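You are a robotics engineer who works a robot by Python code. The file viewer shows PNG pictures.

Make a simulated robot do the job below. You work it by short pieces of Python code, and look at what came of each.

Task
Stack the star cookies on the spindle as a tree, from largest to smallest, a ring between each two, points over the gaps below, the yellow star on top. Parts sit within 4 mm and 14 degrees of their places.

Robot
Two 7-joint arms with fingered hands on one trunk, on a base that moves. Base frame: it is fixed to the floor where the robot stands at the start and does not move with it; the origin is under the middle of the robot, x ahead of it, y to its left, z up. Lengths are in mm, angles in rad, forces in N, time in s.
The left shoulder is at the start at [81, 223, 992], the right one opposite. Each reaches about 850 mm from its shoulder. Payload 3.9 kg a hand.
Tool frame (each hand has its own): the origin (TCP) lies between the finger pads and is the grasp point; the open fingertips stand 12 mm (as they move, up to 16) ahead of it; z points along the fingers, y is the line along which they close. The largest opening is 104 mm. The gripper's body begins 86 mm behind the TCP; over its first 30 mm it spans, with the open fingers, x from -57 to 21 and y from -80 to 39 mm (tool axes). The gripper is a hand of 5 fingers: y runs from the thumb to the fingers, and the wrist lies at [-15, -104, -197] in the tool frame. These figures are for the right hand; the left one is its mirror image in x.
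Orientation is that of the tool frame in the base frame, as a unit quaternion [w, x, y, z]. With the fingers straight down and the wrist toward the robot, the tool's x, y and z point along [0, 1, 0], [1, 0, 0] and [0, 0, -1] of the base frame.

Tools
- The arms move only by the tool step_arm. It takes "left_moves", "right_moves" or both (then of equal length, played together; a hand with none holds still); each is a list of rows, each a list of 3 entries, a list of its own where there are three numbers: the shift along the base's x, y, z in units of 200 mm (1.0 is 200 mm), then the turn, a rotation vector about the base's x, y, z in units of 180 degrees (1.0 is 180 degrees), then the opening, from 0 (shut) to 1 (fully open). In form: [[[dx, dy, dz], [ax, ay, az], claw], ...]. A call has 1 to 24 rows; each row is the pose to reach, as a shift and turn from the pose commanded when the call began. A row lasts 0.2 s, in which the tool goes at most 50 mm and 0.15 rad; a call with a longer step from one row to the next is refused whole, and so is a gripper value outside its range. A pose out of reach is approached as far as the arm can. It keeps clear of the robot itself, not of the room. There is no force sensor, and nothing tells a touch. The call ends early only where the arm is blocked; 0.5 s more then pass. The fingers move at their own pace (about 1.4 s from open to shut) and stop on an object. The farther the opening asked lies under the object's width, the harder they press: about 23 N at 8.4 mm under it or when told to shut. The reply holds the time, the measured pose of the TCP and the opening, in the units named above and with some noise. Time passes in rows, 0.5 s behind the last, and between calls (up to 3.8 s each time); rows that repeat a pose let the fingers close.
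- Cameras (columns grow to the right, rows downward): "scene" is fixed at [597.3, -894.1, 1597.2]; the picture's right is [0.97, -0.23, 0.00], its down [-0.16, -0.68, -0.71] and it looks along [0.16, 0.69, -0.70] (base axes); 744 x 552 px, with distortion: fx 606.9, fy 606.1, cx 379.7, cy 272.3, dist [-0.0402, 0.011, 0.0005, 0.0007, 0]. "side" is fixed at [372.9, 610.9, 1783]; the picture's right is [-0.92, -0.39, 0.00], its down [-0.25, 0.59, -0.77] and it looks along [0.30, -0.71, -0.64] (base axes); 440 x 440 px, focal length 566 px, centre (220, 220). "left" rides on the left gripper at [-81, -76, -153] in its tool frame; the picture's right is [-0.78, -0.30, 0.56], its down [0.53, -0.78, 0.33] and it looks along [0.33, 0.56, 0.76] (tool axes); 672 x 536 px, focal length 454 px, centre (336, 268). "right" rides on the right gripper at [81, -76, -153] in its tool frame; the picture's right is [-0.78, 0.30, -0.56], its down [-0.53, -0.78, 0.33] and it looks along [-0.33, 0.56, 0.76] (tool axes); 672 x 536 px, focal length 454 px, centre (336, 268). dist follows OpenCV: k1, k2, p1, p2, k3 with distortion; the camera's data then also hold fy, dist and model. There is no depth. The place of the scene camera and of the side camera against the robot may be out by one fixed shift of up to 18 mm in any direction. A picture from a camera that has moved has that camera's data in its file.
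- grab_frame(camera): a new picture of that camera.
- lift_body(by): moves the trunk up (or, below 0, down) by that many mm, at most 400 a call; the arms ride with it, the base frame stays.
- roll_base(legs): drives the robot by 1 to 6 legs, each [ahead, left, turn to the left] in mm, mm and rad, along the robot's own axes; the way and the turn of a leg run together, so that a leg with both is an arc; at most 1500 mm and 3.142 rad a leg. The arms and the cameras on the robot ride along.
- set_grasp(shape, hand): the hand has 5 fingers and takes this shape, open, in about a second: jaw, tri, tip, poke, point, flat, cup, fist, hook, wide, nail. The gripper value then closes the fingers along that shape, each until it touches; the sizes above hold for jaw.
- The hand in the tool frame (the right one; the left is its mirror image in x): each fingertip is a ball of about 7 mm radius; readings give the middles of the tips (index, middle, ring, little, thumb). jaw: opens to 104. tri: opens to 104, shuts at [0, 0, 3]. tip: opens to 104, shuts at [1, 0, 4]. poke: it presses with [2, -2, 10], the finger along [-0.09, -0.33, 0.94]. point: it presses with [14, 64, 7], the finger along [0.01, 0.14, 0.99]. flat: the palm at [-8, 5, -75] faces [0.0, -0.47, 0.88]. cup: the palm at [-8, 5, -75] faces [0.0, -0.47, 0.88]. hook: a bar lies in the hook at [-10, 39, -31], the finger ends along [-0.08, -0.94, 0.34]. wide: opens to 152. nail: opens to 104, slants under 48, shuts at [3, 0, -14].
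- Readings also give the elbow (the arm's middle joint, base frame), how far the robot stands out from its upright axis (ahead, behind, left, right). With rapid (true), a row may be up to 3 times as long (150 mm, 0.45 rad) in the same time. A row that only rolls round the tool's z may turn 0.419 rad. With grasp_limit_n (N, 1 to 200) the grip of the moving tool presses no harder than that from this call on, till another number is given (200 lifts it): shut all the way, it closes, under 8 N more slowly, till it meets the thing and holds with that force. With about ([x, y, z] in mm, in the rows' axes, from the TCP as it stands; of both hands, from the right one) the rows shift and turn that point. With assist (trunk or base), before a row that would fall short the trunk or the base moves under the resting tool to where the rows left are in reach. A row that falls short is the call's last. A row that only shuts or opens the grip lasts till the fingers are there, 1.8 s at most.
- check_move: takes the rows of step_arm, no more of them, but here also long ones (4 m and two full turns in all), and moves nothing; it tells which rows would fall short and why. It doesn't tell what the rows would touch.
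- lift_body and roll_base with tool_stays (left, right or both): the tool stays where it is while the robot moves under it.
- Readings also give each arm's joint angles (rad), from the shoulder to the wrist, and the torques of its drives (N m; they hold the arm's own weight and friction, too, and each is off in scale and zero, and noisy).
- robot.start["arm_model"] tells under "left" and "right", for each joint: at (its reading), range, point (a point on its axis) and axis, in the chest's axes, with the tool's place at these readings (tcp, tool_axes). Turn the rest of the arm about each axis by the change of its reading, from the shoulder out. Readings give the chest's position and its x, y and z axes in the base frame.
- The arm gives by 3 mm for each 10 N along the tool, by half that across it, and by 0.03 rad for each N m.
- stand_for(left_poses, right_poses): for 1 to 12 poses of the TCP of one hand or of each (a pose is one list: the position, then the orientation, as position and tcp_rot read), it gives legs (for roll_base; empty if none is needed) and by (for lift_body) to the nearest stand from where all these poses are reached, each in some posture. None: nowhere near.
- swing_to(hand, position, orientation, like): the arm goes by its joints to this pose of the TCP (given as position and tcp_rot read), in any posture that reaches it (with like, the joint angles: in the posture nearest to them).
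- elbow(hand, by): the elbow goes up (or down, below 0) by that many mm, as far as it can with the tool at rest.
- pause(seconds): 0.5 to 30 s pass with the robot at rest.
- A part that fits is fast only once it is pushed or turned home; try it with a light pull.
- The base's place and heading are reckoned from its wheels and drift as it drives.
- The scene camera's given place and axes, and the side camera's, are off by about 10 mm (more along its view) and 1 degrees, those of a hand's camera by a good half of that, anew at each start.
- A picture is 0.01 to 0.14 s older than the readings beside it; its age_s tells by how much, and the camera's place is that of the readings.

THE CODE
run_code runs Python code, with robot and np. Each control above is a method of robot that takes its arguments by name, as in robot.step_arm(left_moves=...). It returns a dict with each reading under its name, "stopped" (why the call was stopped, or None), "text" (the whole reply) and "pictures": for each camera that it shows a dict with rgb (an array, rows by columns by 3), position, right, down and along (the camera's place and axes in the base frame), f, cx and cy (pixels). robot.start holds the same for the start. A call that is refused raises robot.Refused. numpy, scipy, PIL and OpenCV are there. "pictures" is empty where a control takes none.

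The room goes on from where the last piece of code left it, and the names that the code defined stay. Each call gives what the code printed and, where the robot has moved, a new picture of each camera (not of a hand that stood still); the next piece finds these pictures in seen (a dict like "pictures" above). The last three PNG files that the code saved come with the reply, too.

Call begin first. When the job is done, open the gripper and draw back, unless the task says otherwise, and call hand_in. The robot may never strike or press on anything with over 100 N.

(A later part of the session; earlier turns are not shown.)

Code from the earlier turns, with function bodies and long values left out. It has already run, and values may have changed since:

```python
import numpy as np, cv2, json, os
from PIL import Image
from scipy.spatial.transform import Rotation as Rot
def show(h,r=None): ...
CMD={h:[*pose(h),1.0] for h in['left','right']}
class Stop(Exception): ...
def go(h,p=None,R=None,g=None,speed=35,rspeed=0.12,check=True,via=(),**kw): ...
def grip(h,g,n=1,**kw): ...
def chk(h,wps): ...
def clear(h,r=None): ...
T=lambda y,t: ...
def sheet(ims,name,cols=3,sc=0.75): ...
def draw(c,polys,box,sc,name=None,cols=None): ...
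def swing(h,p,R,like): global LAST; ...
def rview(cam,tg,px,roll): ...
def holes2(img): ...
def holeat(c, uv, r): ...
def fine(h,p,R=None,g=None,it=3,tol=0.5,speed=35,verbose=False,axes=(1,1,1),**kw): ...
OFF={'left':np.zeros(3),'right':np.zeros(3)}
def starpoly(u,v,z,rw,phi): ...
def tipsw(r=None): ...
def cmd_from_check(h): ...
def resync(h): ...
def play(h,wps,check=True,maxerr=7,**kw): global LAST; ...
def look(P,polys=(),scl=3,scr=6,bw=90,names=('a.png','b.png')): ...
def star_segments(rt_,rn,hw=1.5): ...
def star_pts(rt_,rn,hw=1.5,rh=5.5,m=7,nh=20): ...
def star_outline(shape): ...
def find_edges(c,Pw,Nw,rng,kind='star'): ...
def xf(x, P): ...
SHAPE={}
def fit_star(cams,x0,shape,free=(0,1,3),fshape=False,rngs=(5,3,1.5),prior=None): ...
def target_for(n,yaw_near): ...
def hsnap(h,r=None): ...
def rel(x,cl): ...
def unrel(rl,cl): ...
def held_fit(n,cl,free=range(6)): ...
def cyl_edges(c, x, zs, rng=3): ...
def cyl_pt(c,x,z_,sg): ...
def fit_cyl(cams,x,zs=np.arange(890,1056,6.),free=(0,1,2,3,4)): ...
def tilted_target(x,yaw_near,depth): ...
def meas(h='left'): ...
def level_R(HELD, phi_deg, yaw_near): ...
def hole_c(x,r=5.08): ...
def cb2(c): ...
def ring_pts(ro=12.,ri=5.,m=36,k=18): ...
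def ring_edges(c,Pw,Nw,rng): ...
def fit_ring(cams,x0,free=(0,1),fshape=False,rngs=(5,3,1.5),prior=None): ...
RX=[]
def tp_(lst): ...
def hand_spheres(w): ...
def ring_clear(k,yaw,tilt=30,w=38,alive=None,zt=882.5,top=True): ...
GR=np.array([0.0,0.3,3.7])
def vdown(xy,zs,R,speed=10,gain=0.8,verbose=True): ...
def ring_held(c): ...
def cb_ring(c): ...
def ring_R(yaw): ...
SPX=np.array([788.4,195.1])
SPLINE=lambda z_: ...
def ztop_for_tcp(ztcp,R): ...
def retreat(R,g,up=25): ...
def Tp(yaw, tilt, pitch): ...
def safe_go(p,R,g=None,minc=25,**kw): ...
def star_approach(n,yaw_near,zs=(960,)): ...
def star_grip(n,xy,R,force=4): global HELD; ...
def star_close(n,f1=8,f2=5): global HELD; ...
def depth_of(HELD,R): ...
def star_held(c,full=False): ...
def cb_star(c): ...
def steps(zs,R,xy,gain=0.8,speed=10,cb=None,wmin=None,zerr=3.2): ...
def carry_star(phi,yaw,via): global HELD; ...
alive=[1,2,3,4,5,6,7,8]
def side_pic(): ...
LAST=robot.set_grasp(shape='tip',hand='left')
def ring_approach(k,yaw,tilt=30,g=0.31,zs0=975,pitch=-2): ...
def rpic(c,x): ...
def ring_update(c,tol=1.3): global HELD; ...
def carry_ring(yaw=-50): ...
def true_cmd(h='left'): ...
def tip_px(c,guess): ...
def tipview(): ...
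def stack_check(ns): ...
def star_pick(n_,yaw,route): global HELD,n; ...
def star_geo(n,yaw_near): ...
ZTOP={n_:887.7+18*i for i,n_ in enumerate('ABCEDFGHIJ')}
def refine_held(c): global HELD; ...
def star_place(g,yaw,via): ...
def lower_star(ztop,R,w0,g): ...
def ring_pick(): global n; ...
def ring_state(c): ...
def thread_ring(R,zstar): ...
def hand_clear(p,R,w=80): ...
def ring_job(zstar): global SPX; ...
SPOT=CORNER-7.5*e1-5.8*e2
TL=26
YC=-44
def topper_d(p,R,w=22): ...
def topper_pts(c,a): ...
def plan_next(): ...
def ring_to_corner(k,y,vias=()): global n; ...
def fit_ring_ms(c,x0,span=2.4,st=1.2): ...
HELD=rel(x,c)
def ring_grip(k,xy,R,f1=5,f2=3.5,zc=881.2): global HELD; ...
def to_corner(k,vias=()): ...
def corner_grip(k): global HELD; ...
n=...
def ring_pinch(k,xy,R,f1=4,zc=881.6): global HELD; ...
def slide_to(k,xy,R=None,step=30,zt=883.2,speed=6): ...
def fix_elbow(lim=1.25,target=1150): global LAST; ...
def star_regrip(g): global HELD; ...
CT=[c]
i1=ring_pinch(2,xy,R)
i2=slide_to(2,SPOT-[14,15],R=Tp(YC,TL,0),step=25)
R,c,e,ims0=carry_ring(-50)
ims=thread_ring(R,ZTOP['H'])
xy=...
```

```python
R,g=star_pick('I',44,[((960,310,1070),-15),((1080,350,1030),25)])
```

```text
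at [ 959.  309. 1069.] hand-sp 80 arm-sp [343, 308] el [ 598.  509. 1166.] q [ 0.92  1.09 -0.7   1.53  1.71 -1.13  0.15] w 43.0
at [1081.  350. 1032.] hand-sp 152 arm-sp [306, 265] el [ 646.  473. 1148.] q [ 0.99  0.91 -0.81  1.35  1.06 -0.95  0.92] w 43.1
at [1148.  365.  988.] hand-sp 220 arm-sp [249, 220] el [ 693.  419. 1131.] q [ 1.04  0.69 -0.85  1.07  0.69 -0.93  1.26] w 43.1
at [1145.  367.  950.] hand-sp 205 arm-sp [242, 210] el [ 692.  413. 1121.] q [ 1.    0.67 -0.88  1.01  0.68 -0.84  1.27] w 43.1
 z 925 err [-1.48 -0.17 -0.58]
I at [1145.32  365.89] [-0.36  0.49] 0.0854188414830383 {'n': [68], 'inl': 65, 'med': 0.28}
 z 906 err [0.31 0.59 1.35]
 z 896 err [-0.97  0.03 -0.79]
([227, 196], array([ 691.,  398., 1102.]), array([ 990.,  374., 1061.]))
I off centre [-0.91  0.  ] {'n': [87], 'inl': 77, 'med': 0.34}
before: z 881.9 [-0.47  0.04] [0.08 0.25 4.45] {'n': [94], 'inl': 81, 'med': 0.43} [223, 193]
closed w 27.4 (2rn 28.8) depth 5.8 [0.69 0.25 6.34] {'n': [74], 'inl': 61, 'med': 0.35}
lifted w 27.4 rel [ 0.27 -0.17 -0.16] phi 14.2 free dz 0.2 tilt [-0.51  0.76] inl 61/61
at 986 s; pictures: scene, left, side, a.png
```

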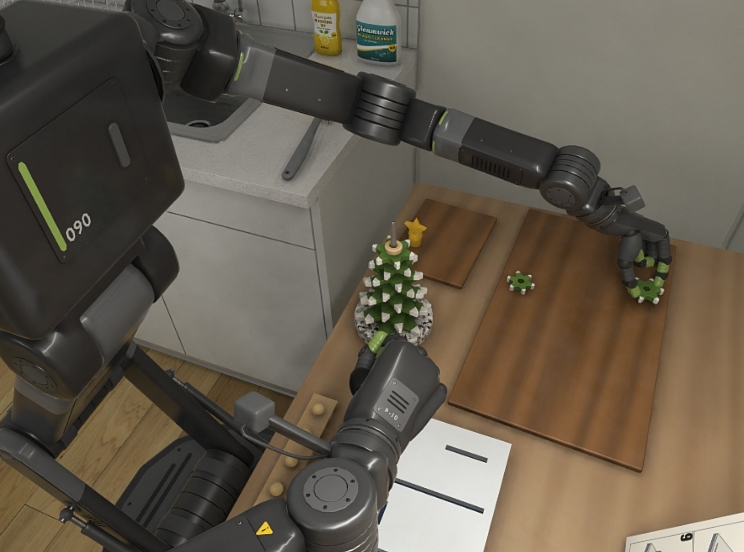

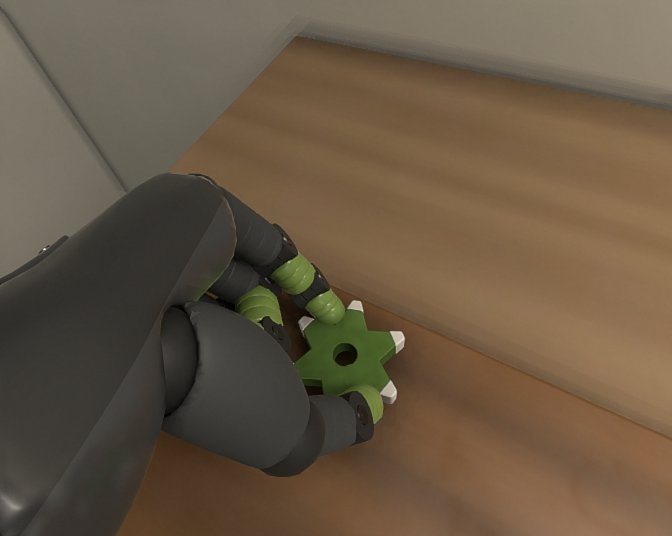

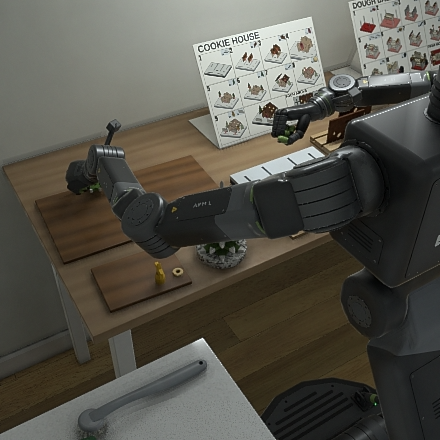

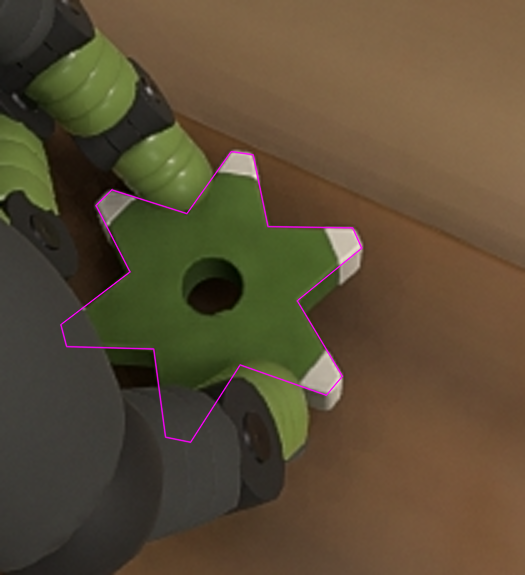

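```python
refine_held(meas())
OFF['left']=np.zeros(3)
go('left',(1010,260,903),T(-25,30),via=[((1085,330,903),T(20,30))],speed=15,rspeed=0.08); show('left'); print(clear('left'))
c=meas(); print(cb_star(c)); refine_held(c); print(depth_of(HELD,CMD['left'][1]))
x,inf=star_held(c); Image.fromarray(draw(c,[xf(x,star_outline(SHAPE[n]))[0]],(260,240,470,470),2.5)).save('a.png')
```

```text
held [ 0.64 -0.24  5.55] dz 0.7 {'n': [70], 'inl': 63, 'med': 0.34}
left p [1009.23  260.58  902.3 ] yaw -25.0 tilt 30.1 ypitch 0.1 w 27.4 el [ 657.  426. 1097.] q [0.859, 0.733, -0.81, 1.049, 1.721, -1.044, -0.342] t 990.8 None
([265, 226], array([ 660.,  431., 1098.]), array([ 960.,  407., 1067.]))
rel [ 0.02  0.   -0.01] phi -55.0 free dz -1.4 tilt [0.53 1.44] inl 58/57
held [ 0.8  -0.06  5.85] dz -0.3 {'n': [74], 'inl': 57, 'med': 0.42}
5.470738322257109
at 991 s; pictures: scene, left, side, a.png
```

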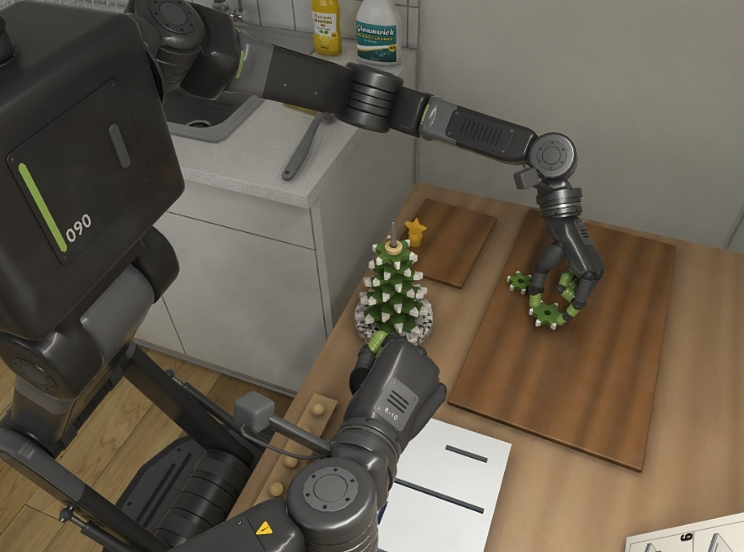

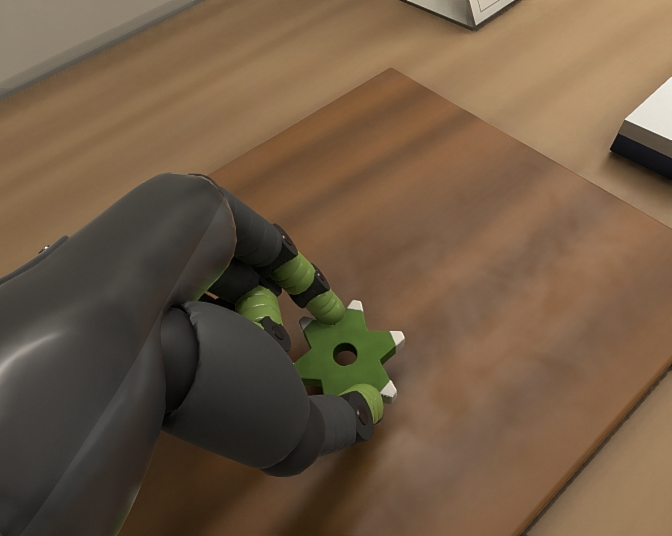

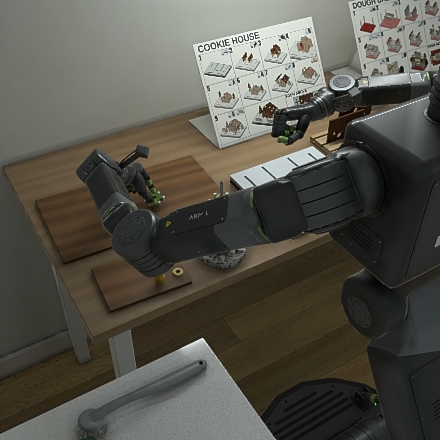

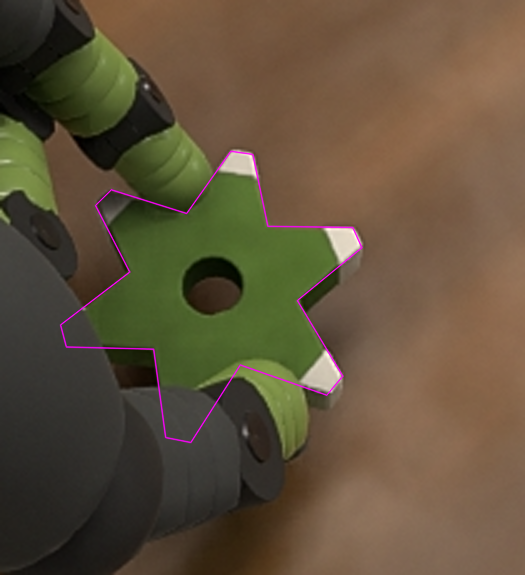

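```python
sheet(star_place(g,-60,[((1005,260,935),None),((935,255,975),T(-42,30))]),'b.png',2,1)
```

```text
held [0.83 0.01 5.96] dz -0.1 {'n': [73], 'inl': 61, 'med': 0.38}
left p [ 789.62  195.17 1109.1 ] yaw -59.2 tilt 30.4 ypitch -0.1 w 27.4 el [ 599.  507. 1175.] q [0.962, 1.103, -0.735, 1.925, 2.044, -1.403, -0.112] t 995.6 None
over: err [-0.26  0.24  0.44] rel [-0.1   0.63  0.06] phi -89.0 free dz -0.3 tilt [ 1.89 -0.4 ] inl 36/37
z 1091.0 err [-0.95  0.24  0.11] w 27.4 rel [ 0.06 -0.03 -0.04] phi -89.4 free dz -6.3 tilt [-2.81 -3.21] inl 33/36 el 1171
z 1081.0 err [ 0.13 -0.06  0.11] w 27.4 rel [-0.01 -0.03  0.  ] phi -89.2 free dz -4.4 tilt [-0.87 -2.44] inl 33/37 el 1168
z 1072.0 err [ 0.79  0.83 -0.97] w 27.4 rel [-0.02 -0.07  0.01] phi -89.2 free dz -5.6 tilt [-2.05  0.67] inl 34/35 el 1164
z 1066.0 err [ 0.74 -0.03  0.32] w 27.4 rel [-0.07  0.09  0.04] phi -88.9 free dz -5.7 tilt [-2.03 -0.08] inl 33/37 el 1166
z 1059.0 err [ 0.17 -0.95  0.44] w 27.6 rel [-0.3   0.34  0.17] phi -89.4 free dz -7.1 tilt [-4.46 -2.36] inl 32/35 el 1162
z 1047.0 err [-1.35 -0.81  0.54] w 27.6 rel [-0.31 -0.17  0.18] phi -89.4 free dz -12.5 tilt [-9.15 -1.71] inl 21/33 el 1159
z 1039.7 err [ 0.26  0.14 -0.51] w 27.6  el 1159
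z 1032.7 err [0.12 0.68 0.53] w 27.6  el 1153
before release phi -89.6 [-0.08 -0.23  0.05] {'n': [41], 'inl': 30, 'med': 0.43}
placed I [ 787.88  194.31 1029.91] [-90.25   0.39  -0.06] {'n': [58, 96], 'inl': 130, 'med': 0.3}
  right cam [ 789.13  194.31 1031.94] [-89.96  -0.02   0.55] {'n': [77], 'inl': 64, 'med': 0.21}
left p [ 856.17  236.01 1105.6 ] yaw -59.4 tilt 30.3 ypitch -0.1 w 42.9 el [ 629.  486. 1167.] q [1.033, 0.986, -0.738, 1.604, 2.009, -1.56, -0.276] t 1007.9 None
at 1008 s; pictures: scene, left, side, b.png
```

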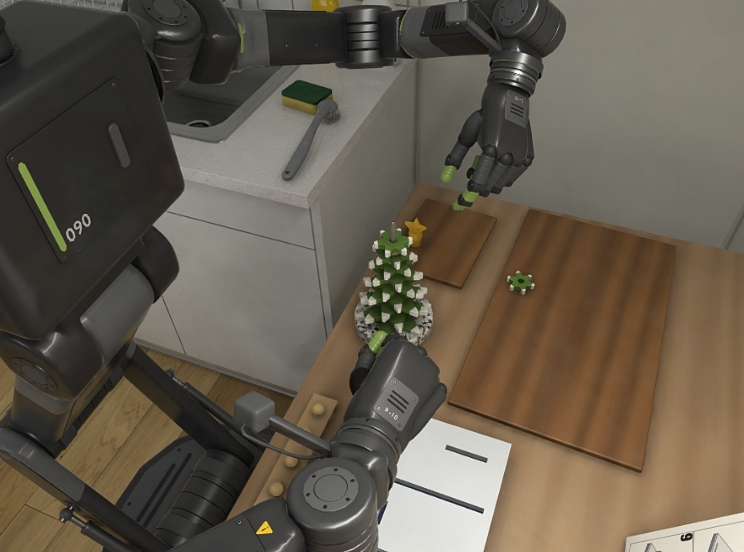

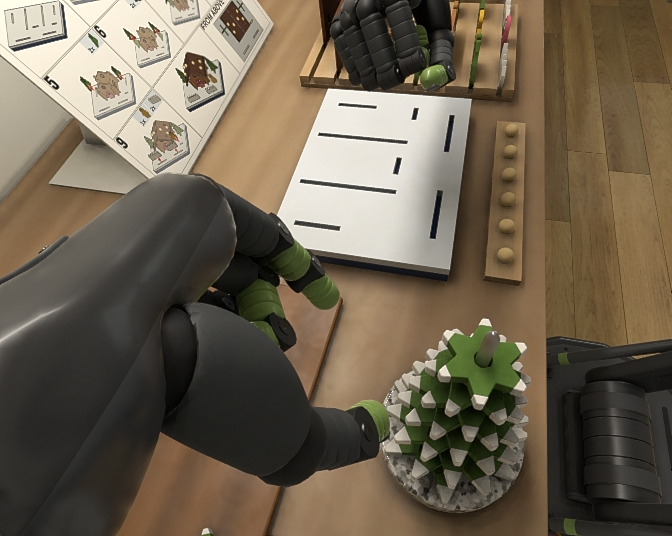

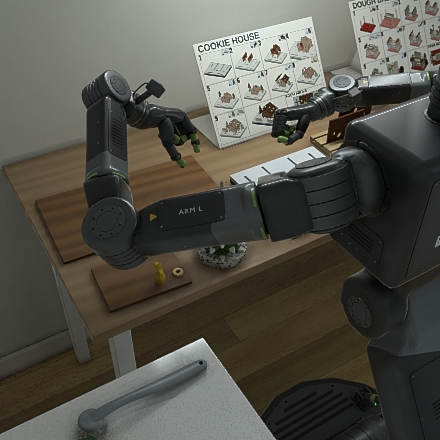

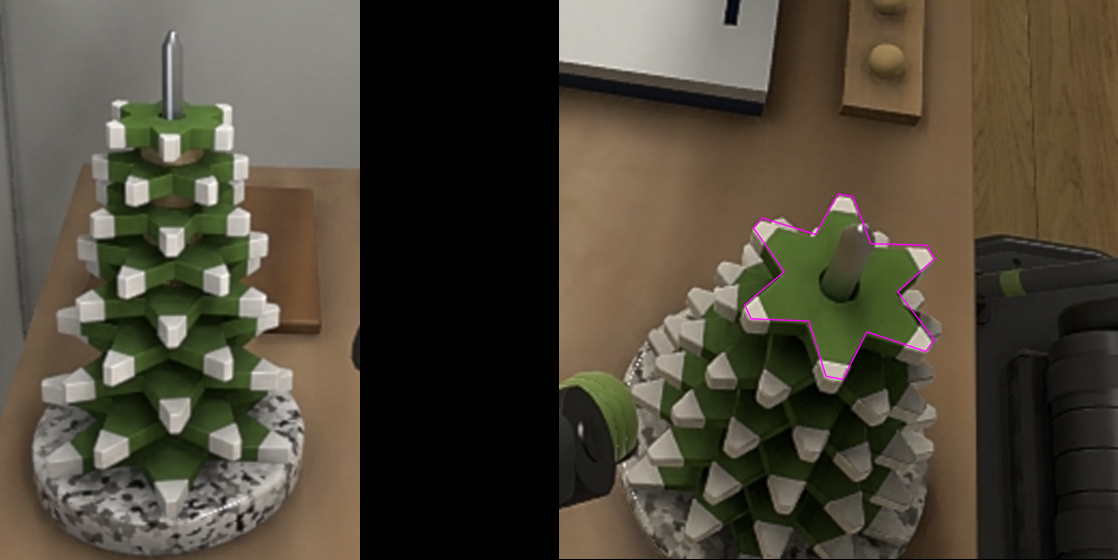

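```python
R3=Tp(-40,0,0); xy=RX[3][:2]-(R3@GR)[:2]
print('topper on the way down',[round(topper_d(np.r_[xy,z_],R3,33),1) for z_ in(960,930,910,895,883)],'tree',[round(hand_clear(np.r_[xy,z_],R3,33),1) for z_ in(1000,960,910,883)])
print('slide',[round(topper_d(np.r_[xy+[d,0],883],R3,20),1) for d in range(0,80,10)],[round(hand_clear(np.r_[xy+[d,0],883],R3,20),1) for d in range(0,80,10)])
print(chk('left',[((860,330,1060),T(-45,15)),(np.r_[xy,1000],R3),(np.r_[xy,882],R3)])[:300])
safe_go((860,330,1060),T(-45,15),0.31); fix_elbow(1.0,1140)
```

```text
topper on the way down [np.float64(36.2), np.float64(23.7), np.float64(17.4), np.float64(13.3), np.float64(13.9)] tree [np.float64(66.5), np.float64(57.9), np.float64(47.1), np.float64(41.6)]
slide [np.float64(15.0), np.float64(13.5), np.float64(11.1), np.float64(6.7), np.float64(7.1), np.float64(10.4), np.float64(14.1), np.float64(20.7)] [np.float64(45.8), np.float64(45.9), np.float64(47.0), np.float64(49.0), np.float64(51.7), np.float64(55.3), np.float64(59.5), np.float64(64.4)]
every row is in reach
left fingertips at the last pose, as now bent (base frame): [[824.0, -190.0, 878.0], [823.0, -155.0, 930.0], [838.0, -147.0, 937.0], [848.0, -143.0, 944.0], [808.0, -132.0, 879.0]]
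at [ 858.  331. 1059.] hand-sp 84 arm-sp [370, 317] el [ 543.  537. 1197.] q [ 0.82  1.3  -0.69  1.74  1.9  -1.25 -0.39] w 31.9
left p [ 858.4   331.15 1059.4 ] yaw -45.0 tilt 15.1 ypitch 0.0 w 31.9 el [ 555.  516. 1145.] q [0.572, 1.134, -0.281, 1.745, 1.733, -1.445, -0.337] t 1010.7 None
[ 0.5 -0.2  0.7]
at 1011 s; pictures: scene, left, side
```

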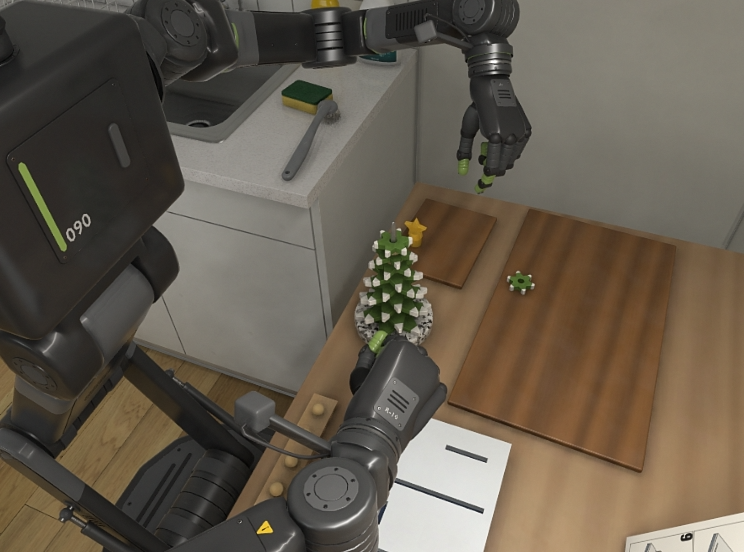

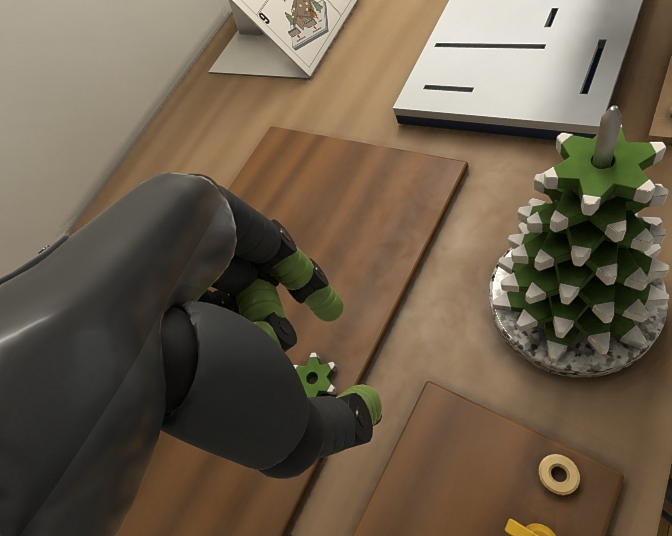

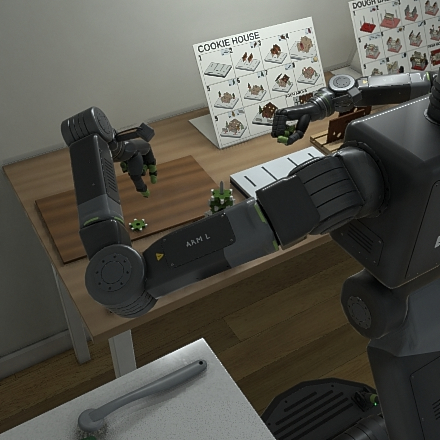

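```python
safe_go((810,330,1000),T(-42,6),0.31); safe_go(np.r_[xy,965],R3,0.31)
```

```text
at [810. 331. 999.] hand-sp 75 arm-sp [382, 270] el [ 471.  543. 1179.] q [-0.08  1.34  0.04  2.04  1.64 -1.04 -0.32] w 31.9
at [767. 322. 966.] hand-sp 46 arm-sp [382, 247] el [ 420.  529. 1142.] q [-0.49  1.19  0.37  2.25  1.35 -1.03 -0.23] w 31.9
at 1013 s; pictures: scene, left, side
```

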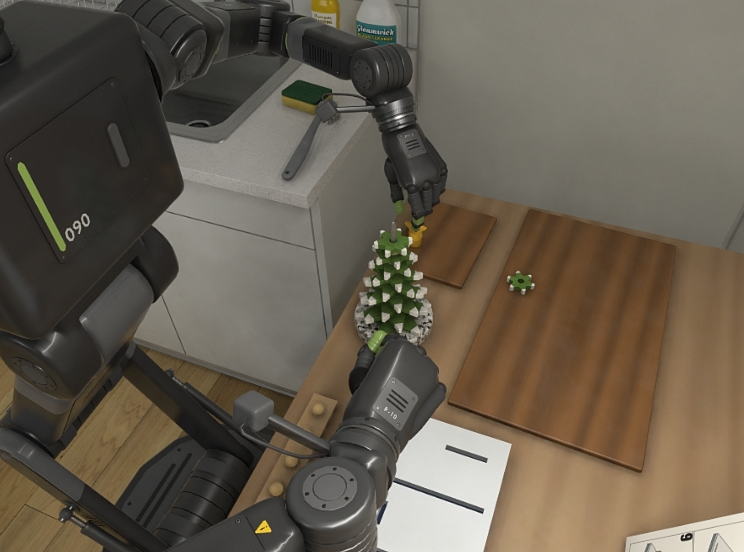

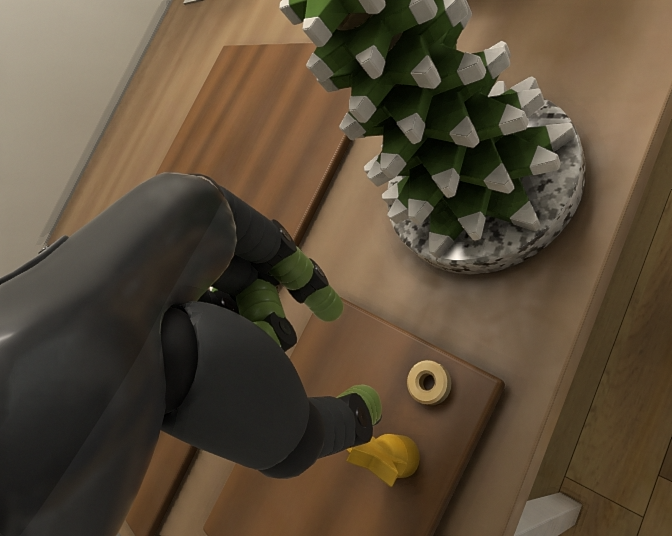

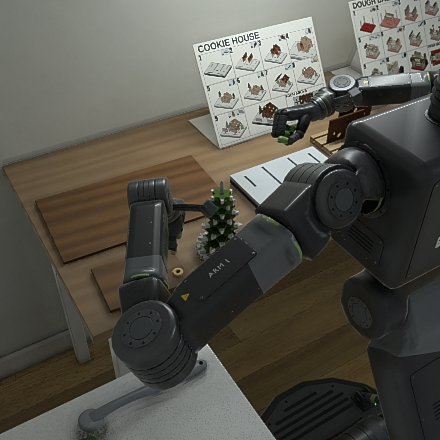

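```python
OFF['left']=np.zeros(3)
c=meas(); x,inf=fit_ring_ms(c,np.r_[RX[3][:2],880.2,0,0,0],3.6); print(x[:2],x[:2]-RX[3][:2],inf)
for z_ in (935,912,896):
    xy=RX[3][:2]-(R3@GR)[:2]; c,e=vdown(xy,[z_],R3,speed=10,gain=0.7); CT.append(c)
    x,inf=fit_ring_ms(c,np.r_[RX[3][:2],880.2,0,0,0],3.6); print(x[:2],x[:2]-RX[3][:2],inf,clear('left')[1],LAST['left_joint angles'])
    if inf['inl']<25: raise Stop('ring')
    RX[3][:2]=x[:2]
Image.fromarray(rpic(c,x)).save('a.png')
```

```text
[765.64 322.24] [-0.26 -0.67] {'n': [54], 'inl': 53, 'med': 0.09}
 z 935 err [-2.02 -0.84  0.48]
[765.47 323.21] [-0.43  0.3 ] {'n': [53], 'inl': 53, 'med': 0.16} [ 419.  528. 1137.] [-0.482, 1.176, 0.264, 2.203, 1.3, -0.955, -0.267]
 z 912 err [ 1.67 -0.14 -0.44]
[764.68 322.99] [-0.79 -0.22] {'n': [46], 'inl': 43, 'med': 0.12} [ 415.  524. 1128.] [-0.482, 1.148, 0.204, 2.178, 1.26, -0.915, -0.293]
 z 896 err [-0.04  0.02  0.39]
[764.31 322.77] [-0.37 -0.22] {'n': [44], 'inl': 37, 'med': 0.21} [ 416.  521. 1122.] [-0.452, 1.131, 0.138, 2.147, 1.234, -0.887, -0.312]
at 1018 s; pictures: scene, left, side, a.png
```

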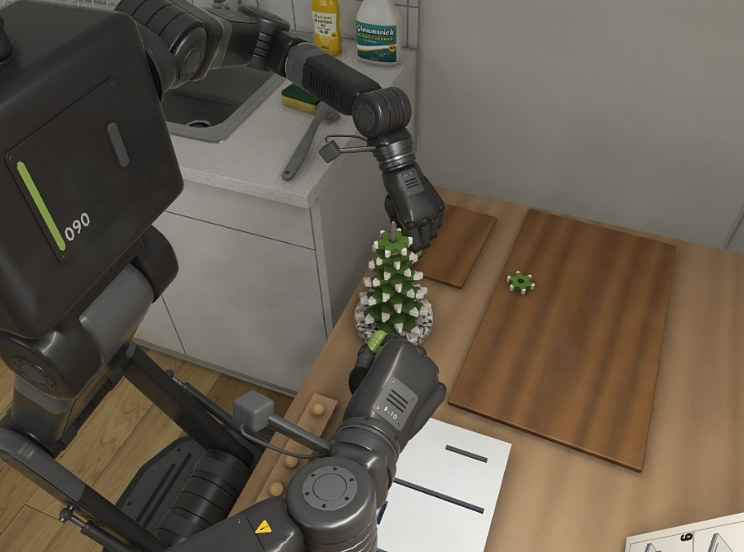

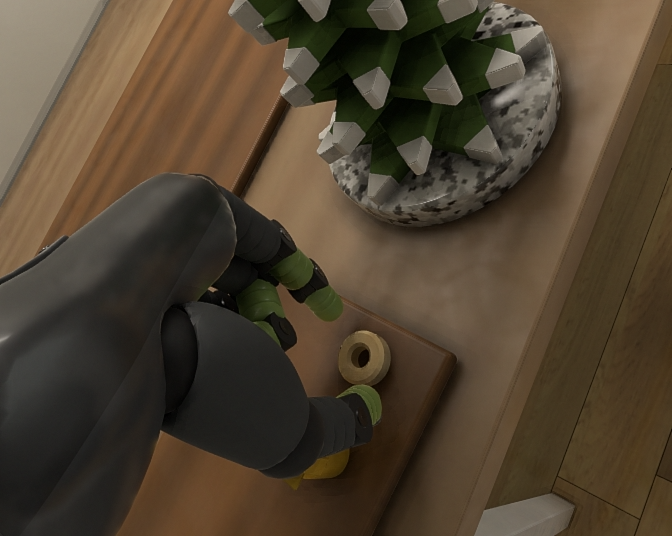

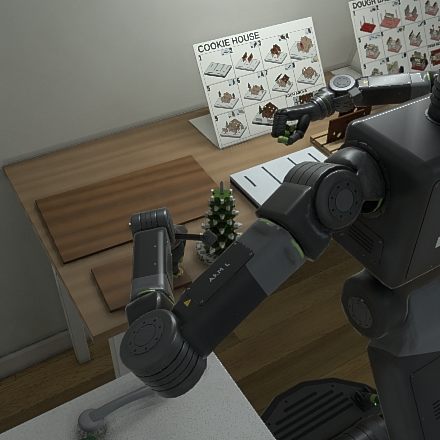

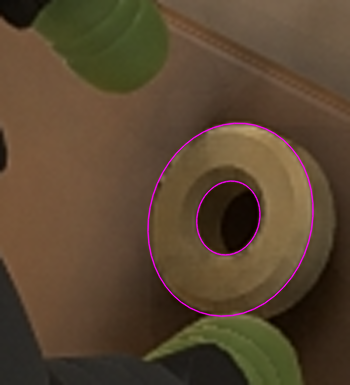

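```python
xy=RX[3][:2]-(R3@GR)[:2]
i1=ring_pinch(3,xy,R3,zc=882.0); i2=slide_to(3,(790,319.5),step=14,zt=883.4,speed=4); sheet([i1,i2],'a.png',2,1)
```

```text
before: z 882.5 rel [-0.15  0.38  2.32] {'n': [25], 'inl': 23, 'med': 0.08}
closed w 16.8 [-0.42 -1.66  2.64] depth 2.6 {'n': [23], 'inl': 22, 'med': 0.24} z 882.8
  slid to [772.3  322.11] tcp z 884.6 rel [0.57 0.85 1.79] {'n': [19], 'inl': 19, 'med': 0.11} w 15.5
  slid to [782.21 321.6 ] tcp z 883.0 rel [-0.14  0.05  0.11] {'n': [19], 'inl': 19, 'med': 0.17} w 15.5
  slid to [790.15 319.34] tcp z 882.7 rel [-0.26 -0.05 -0.12] {'n': [23], 'inl': 22, 'med': 0.17} w 15.5
at 1026 s; pictures: scene, left, side, a.png
```

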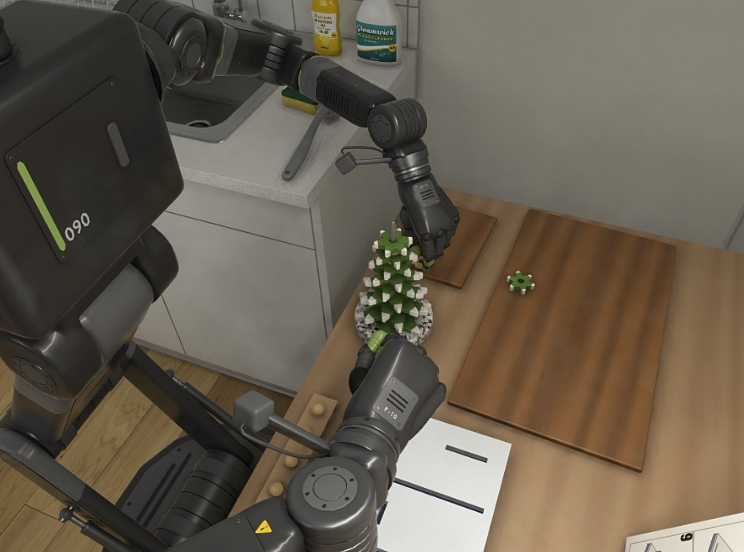

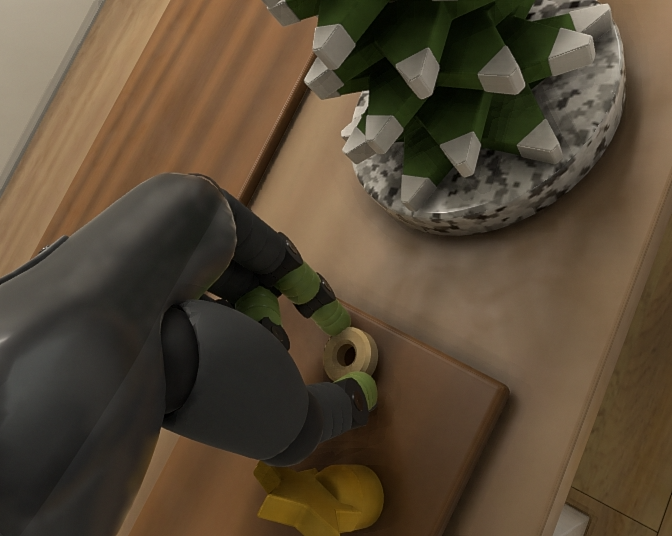

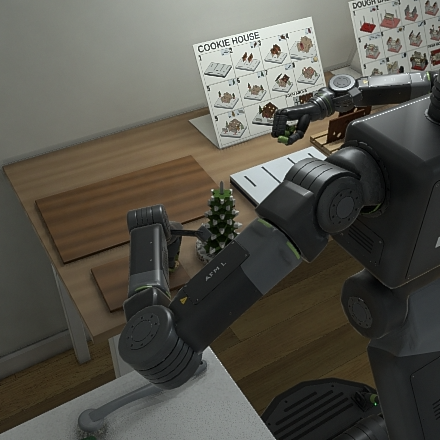

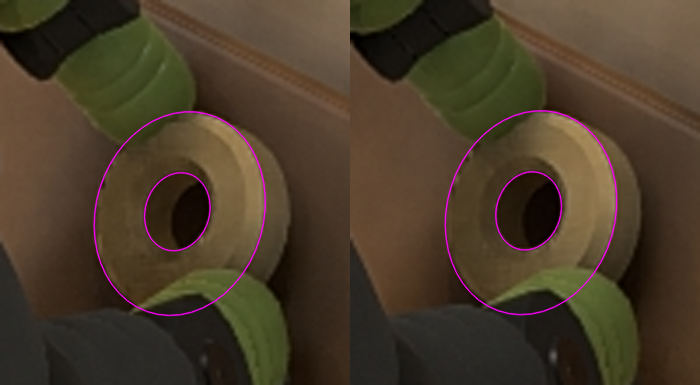

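```python
CT.append(meas())
def slide_to(k,xy,R=None,step=30,zt=883.2,speed=6,mi=18):
    R0=CMD['left'][1]; R=R0 if R is None else R; a=RX[k][:2].copy(); xy=np.array(xy,float); n_=max(1,int(np.ceil(np.linalg.norm(xy-a)/step)))
    rv=Rot.from_matrix(R@R0.T).as_rotvec()
    for i in range(1,n_+1):
        Ri=Rot.from_rotvec(rv*i/n_).as_matrix()@R0; q=a+(xy-a)*i/n_
        p=np.r_[q-(Ri@HELD[0])[:2],zt]; go('left',p+OFF['left'],Ri,speed=speed,rspeed=0.03)
        c=meas(); e=p-c['tcp'][0]; OFF['left']=np.clip(OFF['left']+0.5*e*[1,1,0.7],-5,5)
        x0=unrel(HELD,c); x,inf=fit_ring_ms(c,np.r_[x0[:2],880.2,0,0,0],1.2); print('  slid to',x[:2],'tcp z %.1f'%c['tcp'][0][2],'rel',rel(x,c)[0]-HELD[0],inf,'w',LAST['left_width'])
        RX[k][:2]=x[:2]
        if inf['inl']<mi or LAST['left_width']<11: Image.fromarray(rpic(c,x)).save('b.png'); raise Stop('ring lost or tipped')
    return rpic(c,x)
slide_to(3,(812,317.5),step=14,speed=4,mi=12); CT.append(meas()); slide_to(3,(840,325),step=16,speed=5,mi=12); CT.append(meas()); i2=slide_to(3,(848,350),speed=5,mi=12)
grip('left',0.31); go('left',CMD['left'][0]+[0,0,30],speed=10); c=meas(); CT.append(c)
x,inf=fit_ring_ms(c,np.r_[RX[3][:2],880.2,0,0,0],3.6); print(x,inf); RX[3][:2]=x[:2]; show('left')
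```

```text
slid to [800.95 318.03] tcp z 882.8 rel [-0.81  0.08 -0.02] {'n': [24], 'inl': 23, 'med': 0.18} w 16.0
  slid to [810.85 317.12] tcp z 883.6 rel [-0.49  0.13  0.75] {'n': [27], 'inl': 26, 'med': 0.13} w 14.0
  slid to [825.46 320.13] tcp z 883.9 rel [0.38 0.5  1.07] {'n': [21], 'inl': 20, 'med': 0.17} w 13.9
  slid to [840.01 325.11] tcp z 883.4 rel [-0.4   0.29  0.58] {'n': [26], 'inl': 25, 'med': 0.1} w 15.4
  slid to [848.39 349.81] tcp z 883.9 rel [-0.05  0.44  1.01] {'n': [26], 'inl': 25, 'med': 0.12} w 16.2
[847.46 349.26 880.2    0.     0.     0.  ] {'n': [51], 'inl': 49, 'med': 0.16}
left p [849.77 349.1  913.6 ] yaw -40.3 tilt -0.1 ypitch 0.0 w 32.0 el [ 489.  506. 1100.] q [0.058, 1.08, -0.14, 1.873, 1.33, -1.047, -0.428] t 1036.4 None
at 1036 s; pictures: scene, left, side
```

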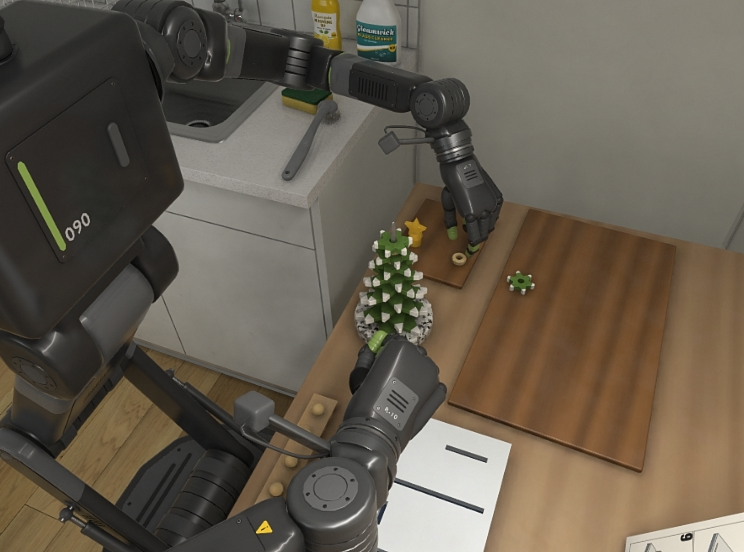

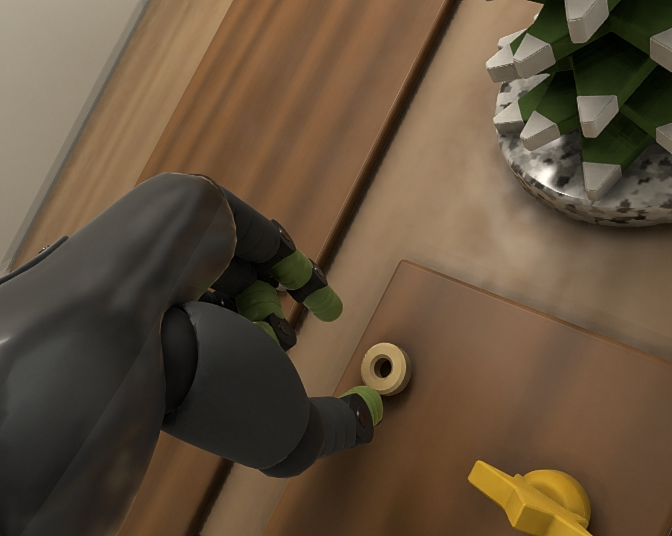

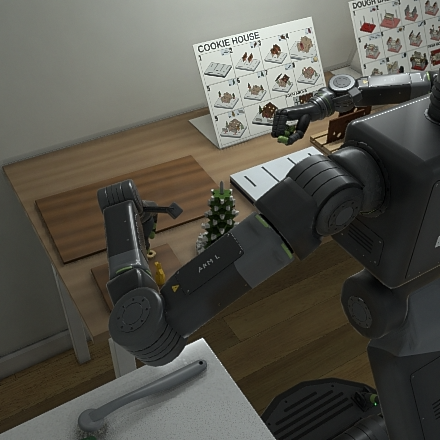

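```python
safe_go((850,352,960),Tp(YC,TL,0),0.31)
if LAST['left_elbow'][2]<1135: LAST=robot.elbow(hand='left',by=float(1155-LAST['left_elbow'][2])); show('left'); print(np.round(true_cmd()-CMD['left'][0],1))
xy,R=ring_approach(3,YC,tilt=TL,pitch=0,zs0=945)
i1=ring_pinch(3,xy,R); i2=slide_to(3,SPOT-[14,15],R=Tp(YC,TL,0)); sheet([i1,i2],'a.png',2,1)
```

```text
at [849. 352. 960.] hand-sp 95 arm-sp [349, 309] el [ 542.  497. 1093.] q [ 0.37  1.   -0.21  1.5   1.75 -1.46 -0.55] w 32.0
left p [849.84 352.04 959.8 ] yaw -44.0 tilt 26.2 ypitch 0.2 w 32.0 el [ 544.  521. 1146.] q [0.525, 1.178, -0.565, 1.499, 1.97, -1.262, -0.606] t 1039.9 None
[0.5 0.  0.6]
at [848. 349. 945.] hand-sp 97 arm-sp [360, 308] el [ 541.  520. 1140.] q [ 0.5   1.17 -0.57  1.5   1.96 -1.24 -0.62] w 32.0
ring 3 moved [2.27 0.57] {'n': [35], 'inl': 35, 'med': 0.11}
off centre [-0.47  1.18] {'n': [50], 'inl': 50, 'med': 0.14} el [ 546.  508. 1115.]
before: z 882.6 rel [-2.    0.24  3.69] {'n': [49], 'inl': 49, 'med': 0.17}
closed w 16.4 [-1.92 -1.81  3.68] depth 2.5 {'n': [38], 'inl': 35, 'med': 0.16} z 882.7
  slid to [853.05 376.96] tcp z 883.9 rel [0.56 1.32 1.16] {'n': [40], 'inl': 37, 'med': 0.11} w 14.4
  slid to [855.27 405.87] tcp z 882.3 rel [-0.9   0.13 -0.01] {'n': [39], 'inl': 37, 'med': 0.17} w 15.9
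  slid to [858.49 433.14] tcp z 883.6 rel [0.23 1.06 0.96] {'n': [37], 'inl': 34, 'med': 0.1} w 15.4
  slid to [862.96 459.81] tcp z 882.7 rel [-0.11  0.63  0.12] {'n': [35], 'inl': 32, 'med': 0.16} w 15.4
at 1056 s; pictures: scene, left, side, a.png
```

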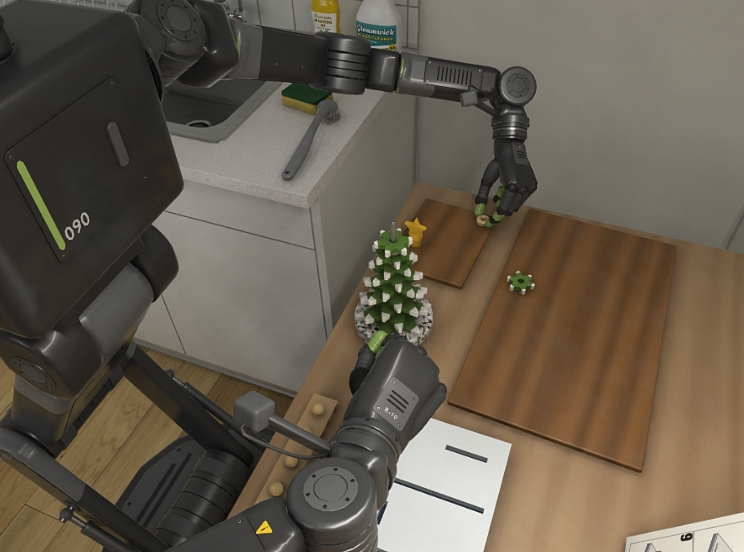

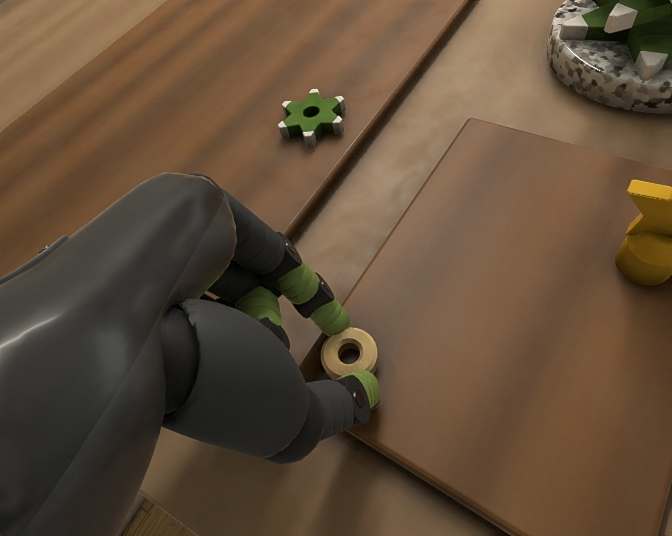

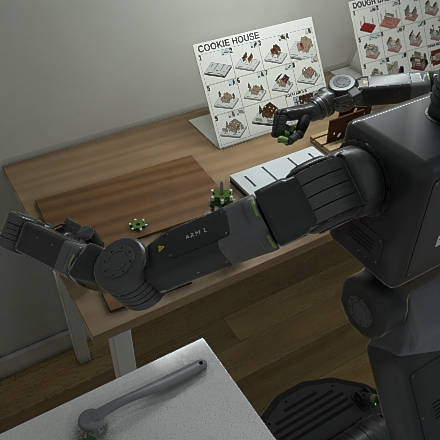

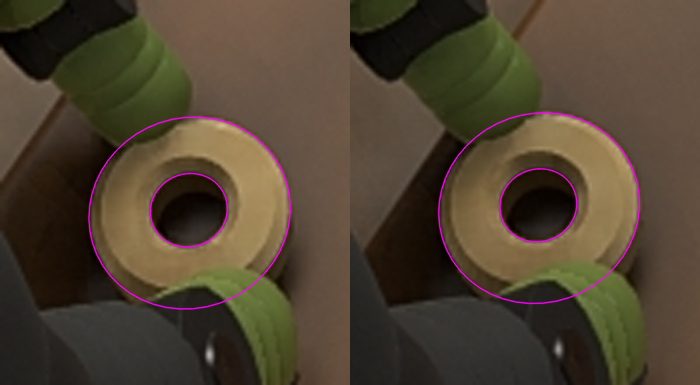

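```python
i0=slide_to(3,SPOT-[0.5,0.3],speed=4); grip('left',0.30); ims=corner_grip(3); alive.remove(3)
R,c,e,ims0=carry_ring(-50); sheet(ims+[ims0[0]],'a.png',4,1)
```

```text
slid to [876.86 478.05] tcp z 882.6 rel [ 0.06  0.25 -0.15] {'n': [33], 'inl': 29, 'med': 0.13} w 16.9
on corner, from the edges 8.2 4.5 {'n': [41], 'inl': 39, 'med': 0.15}
before: z 878.3 [-2.85 -0.77 -0.76] {'n': [44], 'inl': 44, 'med': 0.23}
closed w 19.3 [-2.71 -2.18 -0.72] depth -1.8 {'n': [37], 'inl': 32, 'med': 0.22} [0.0, 14.8, 3.8] [-0.9, -18.9, 2.5]
lifted w 17.0 [-0.01 -0.68  0.  ] {'n': [34], 'inl': 30, 'med': 0.19}
  hold: [-0.01 -0.67  0.  ] {'n': [33], 'inl': 29, 'med': 0.17} w 17.0
  hold: [ 0.11 -0.03 -0.06] {'n': [33], 'inl': 24, 'med': 0.4} w 17.0
over [ 0.28  0.92 -1.57]
left p [ 791.61  193.13 1102.9 ] yaw -50.0 tilt 26.4 ypitch 0.3 w 18.8 el [ 576.  514. 1166.] q [0.819, 1.141, -0.593, 2.054, 1.89, -1.307, 0.051] t 1071.2 None
  hold: [ 0.1   0.9  -0.04] {'n': [27], 'inl': 23, 'med': 0.18}
z 1092.0 err [-0.78  0.26 -0.88] w 18.8 rel [0.   0.76 0.  ] inl 26/[38] el 1166
z 1084.0 err [-0.15  0.24 -0.76] w 18.8 rel [ 0.02  0.86 -0.01] inl 25/[31] el 1162
at 1073 s; pictures: scene, left, side, a.png
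```

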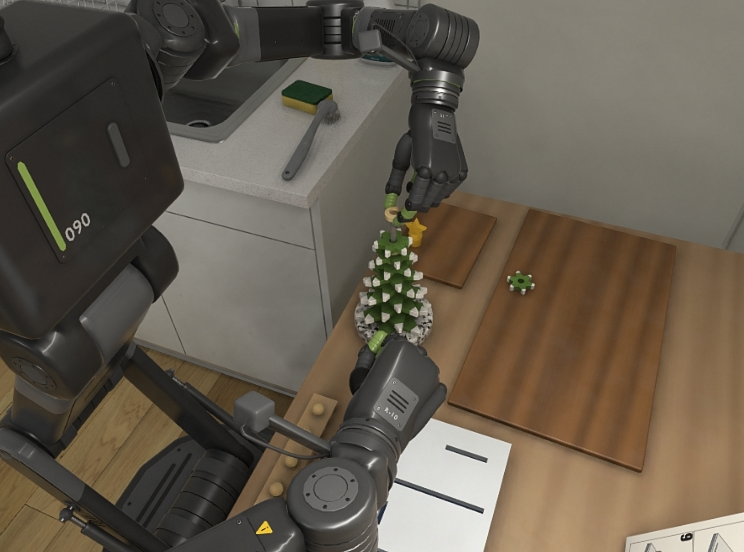

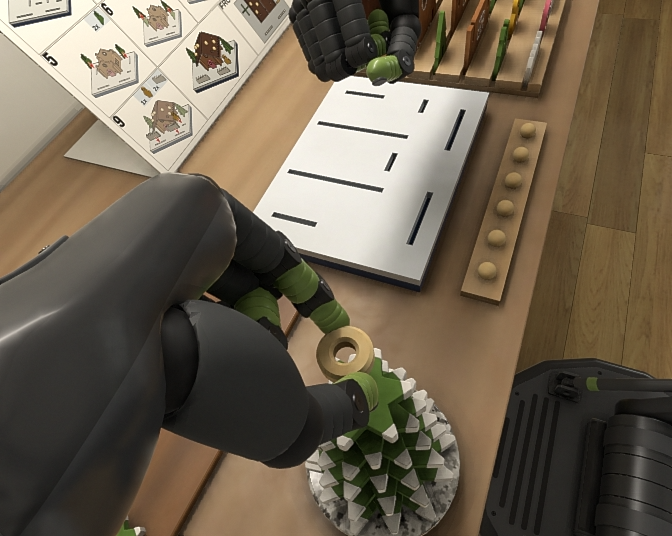

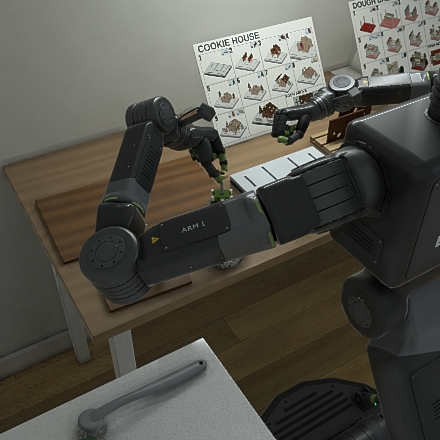

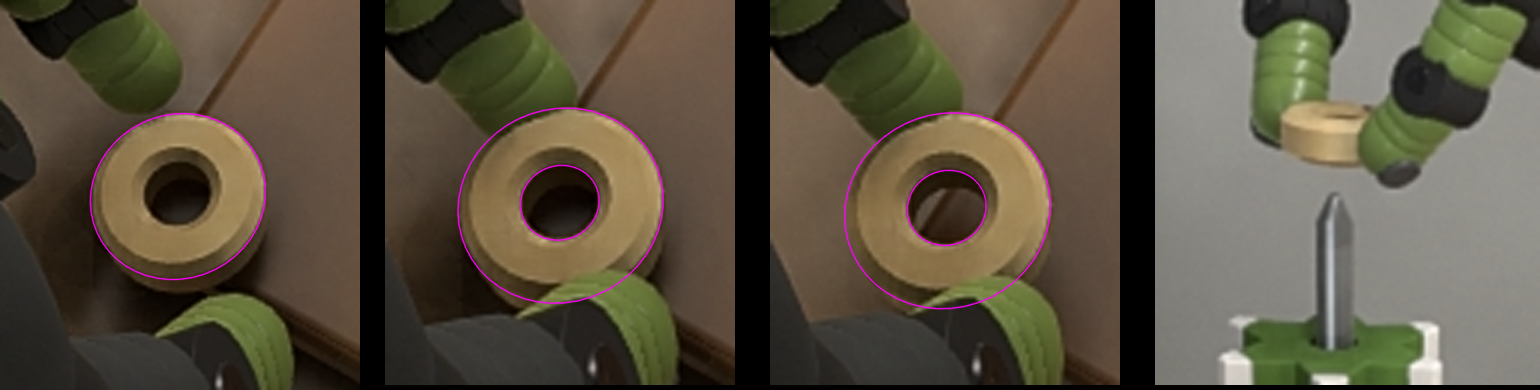

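```python
ring_update(meas()); steps([1081],R,SPX,speed=5,gain=0.5,cb=cb_ring)
ims=thread_ring(R,ZTOP['I']); sheet(ims,'a.png',3,1)
```

```text
hold: [ 0.01  0.82 -0.  ] {'n': [34], 'inl': 26, 'med': 0.27} w 18.8
z 1081.0 err [ 0.17 -0.72 -0.49] w 18.8 rel [ 0.03  0.06 -0.01] inl 26/[33] el 1163
z 1078.0 err [-0.69 -0.15 -1.14] w 18.8 rel [-0.01  0.    0.01] inl 28/[35] el 1160
z 1073.0 err [-0.54 -0.21 -0.24] w 18.8 rel [ 0.02  0.07 -0.01] inl 23/[29] el 1158
z 1069.0 err [ 0.56 -0.59  0.69] w 19.0 rel [-0.13 -0.19  0.06] inl 30/[37] el 1154
z 1065.0 err [ 0.03 -1.18  1.44] w 19.0 rel [-0.17 -0.14  0.08] inl 33/[41] el 1156
z 1060.0 err [-0.18 -0.31  0.49] w 18.8 rel [-0.16 -0.61  0.08] inl 19/[30] el 1158
z 1054.0 err [-0.72  1.12  0.79] w 17.6 rel [ 0.01 -1.11 -0.01] inl 19/[24] el 1155
z 1049.4 err [ 0.36  0.1  -0.67] w 17.8 rel [ 0.1  -0.5  -0.05] inl 15/[22] el 1153
ring rests at [ 788.61  194.78 1040.95] expected z 1041.0 {'n': [43, 39], 'inl': 60, 'med': 0.28}
left p [ 848.21  240.64 1105.9 ] yaw -50.0 tilt 26.5 ypitch 0.1 w 33.0 el [ 601.  503. 1161.] q [0.895, 1.066, -0.592, 1.766, 1.909, -1.456, -0.133] t 1085.3 None
at 1085 s; pictures: scene, left, side, a.png
```

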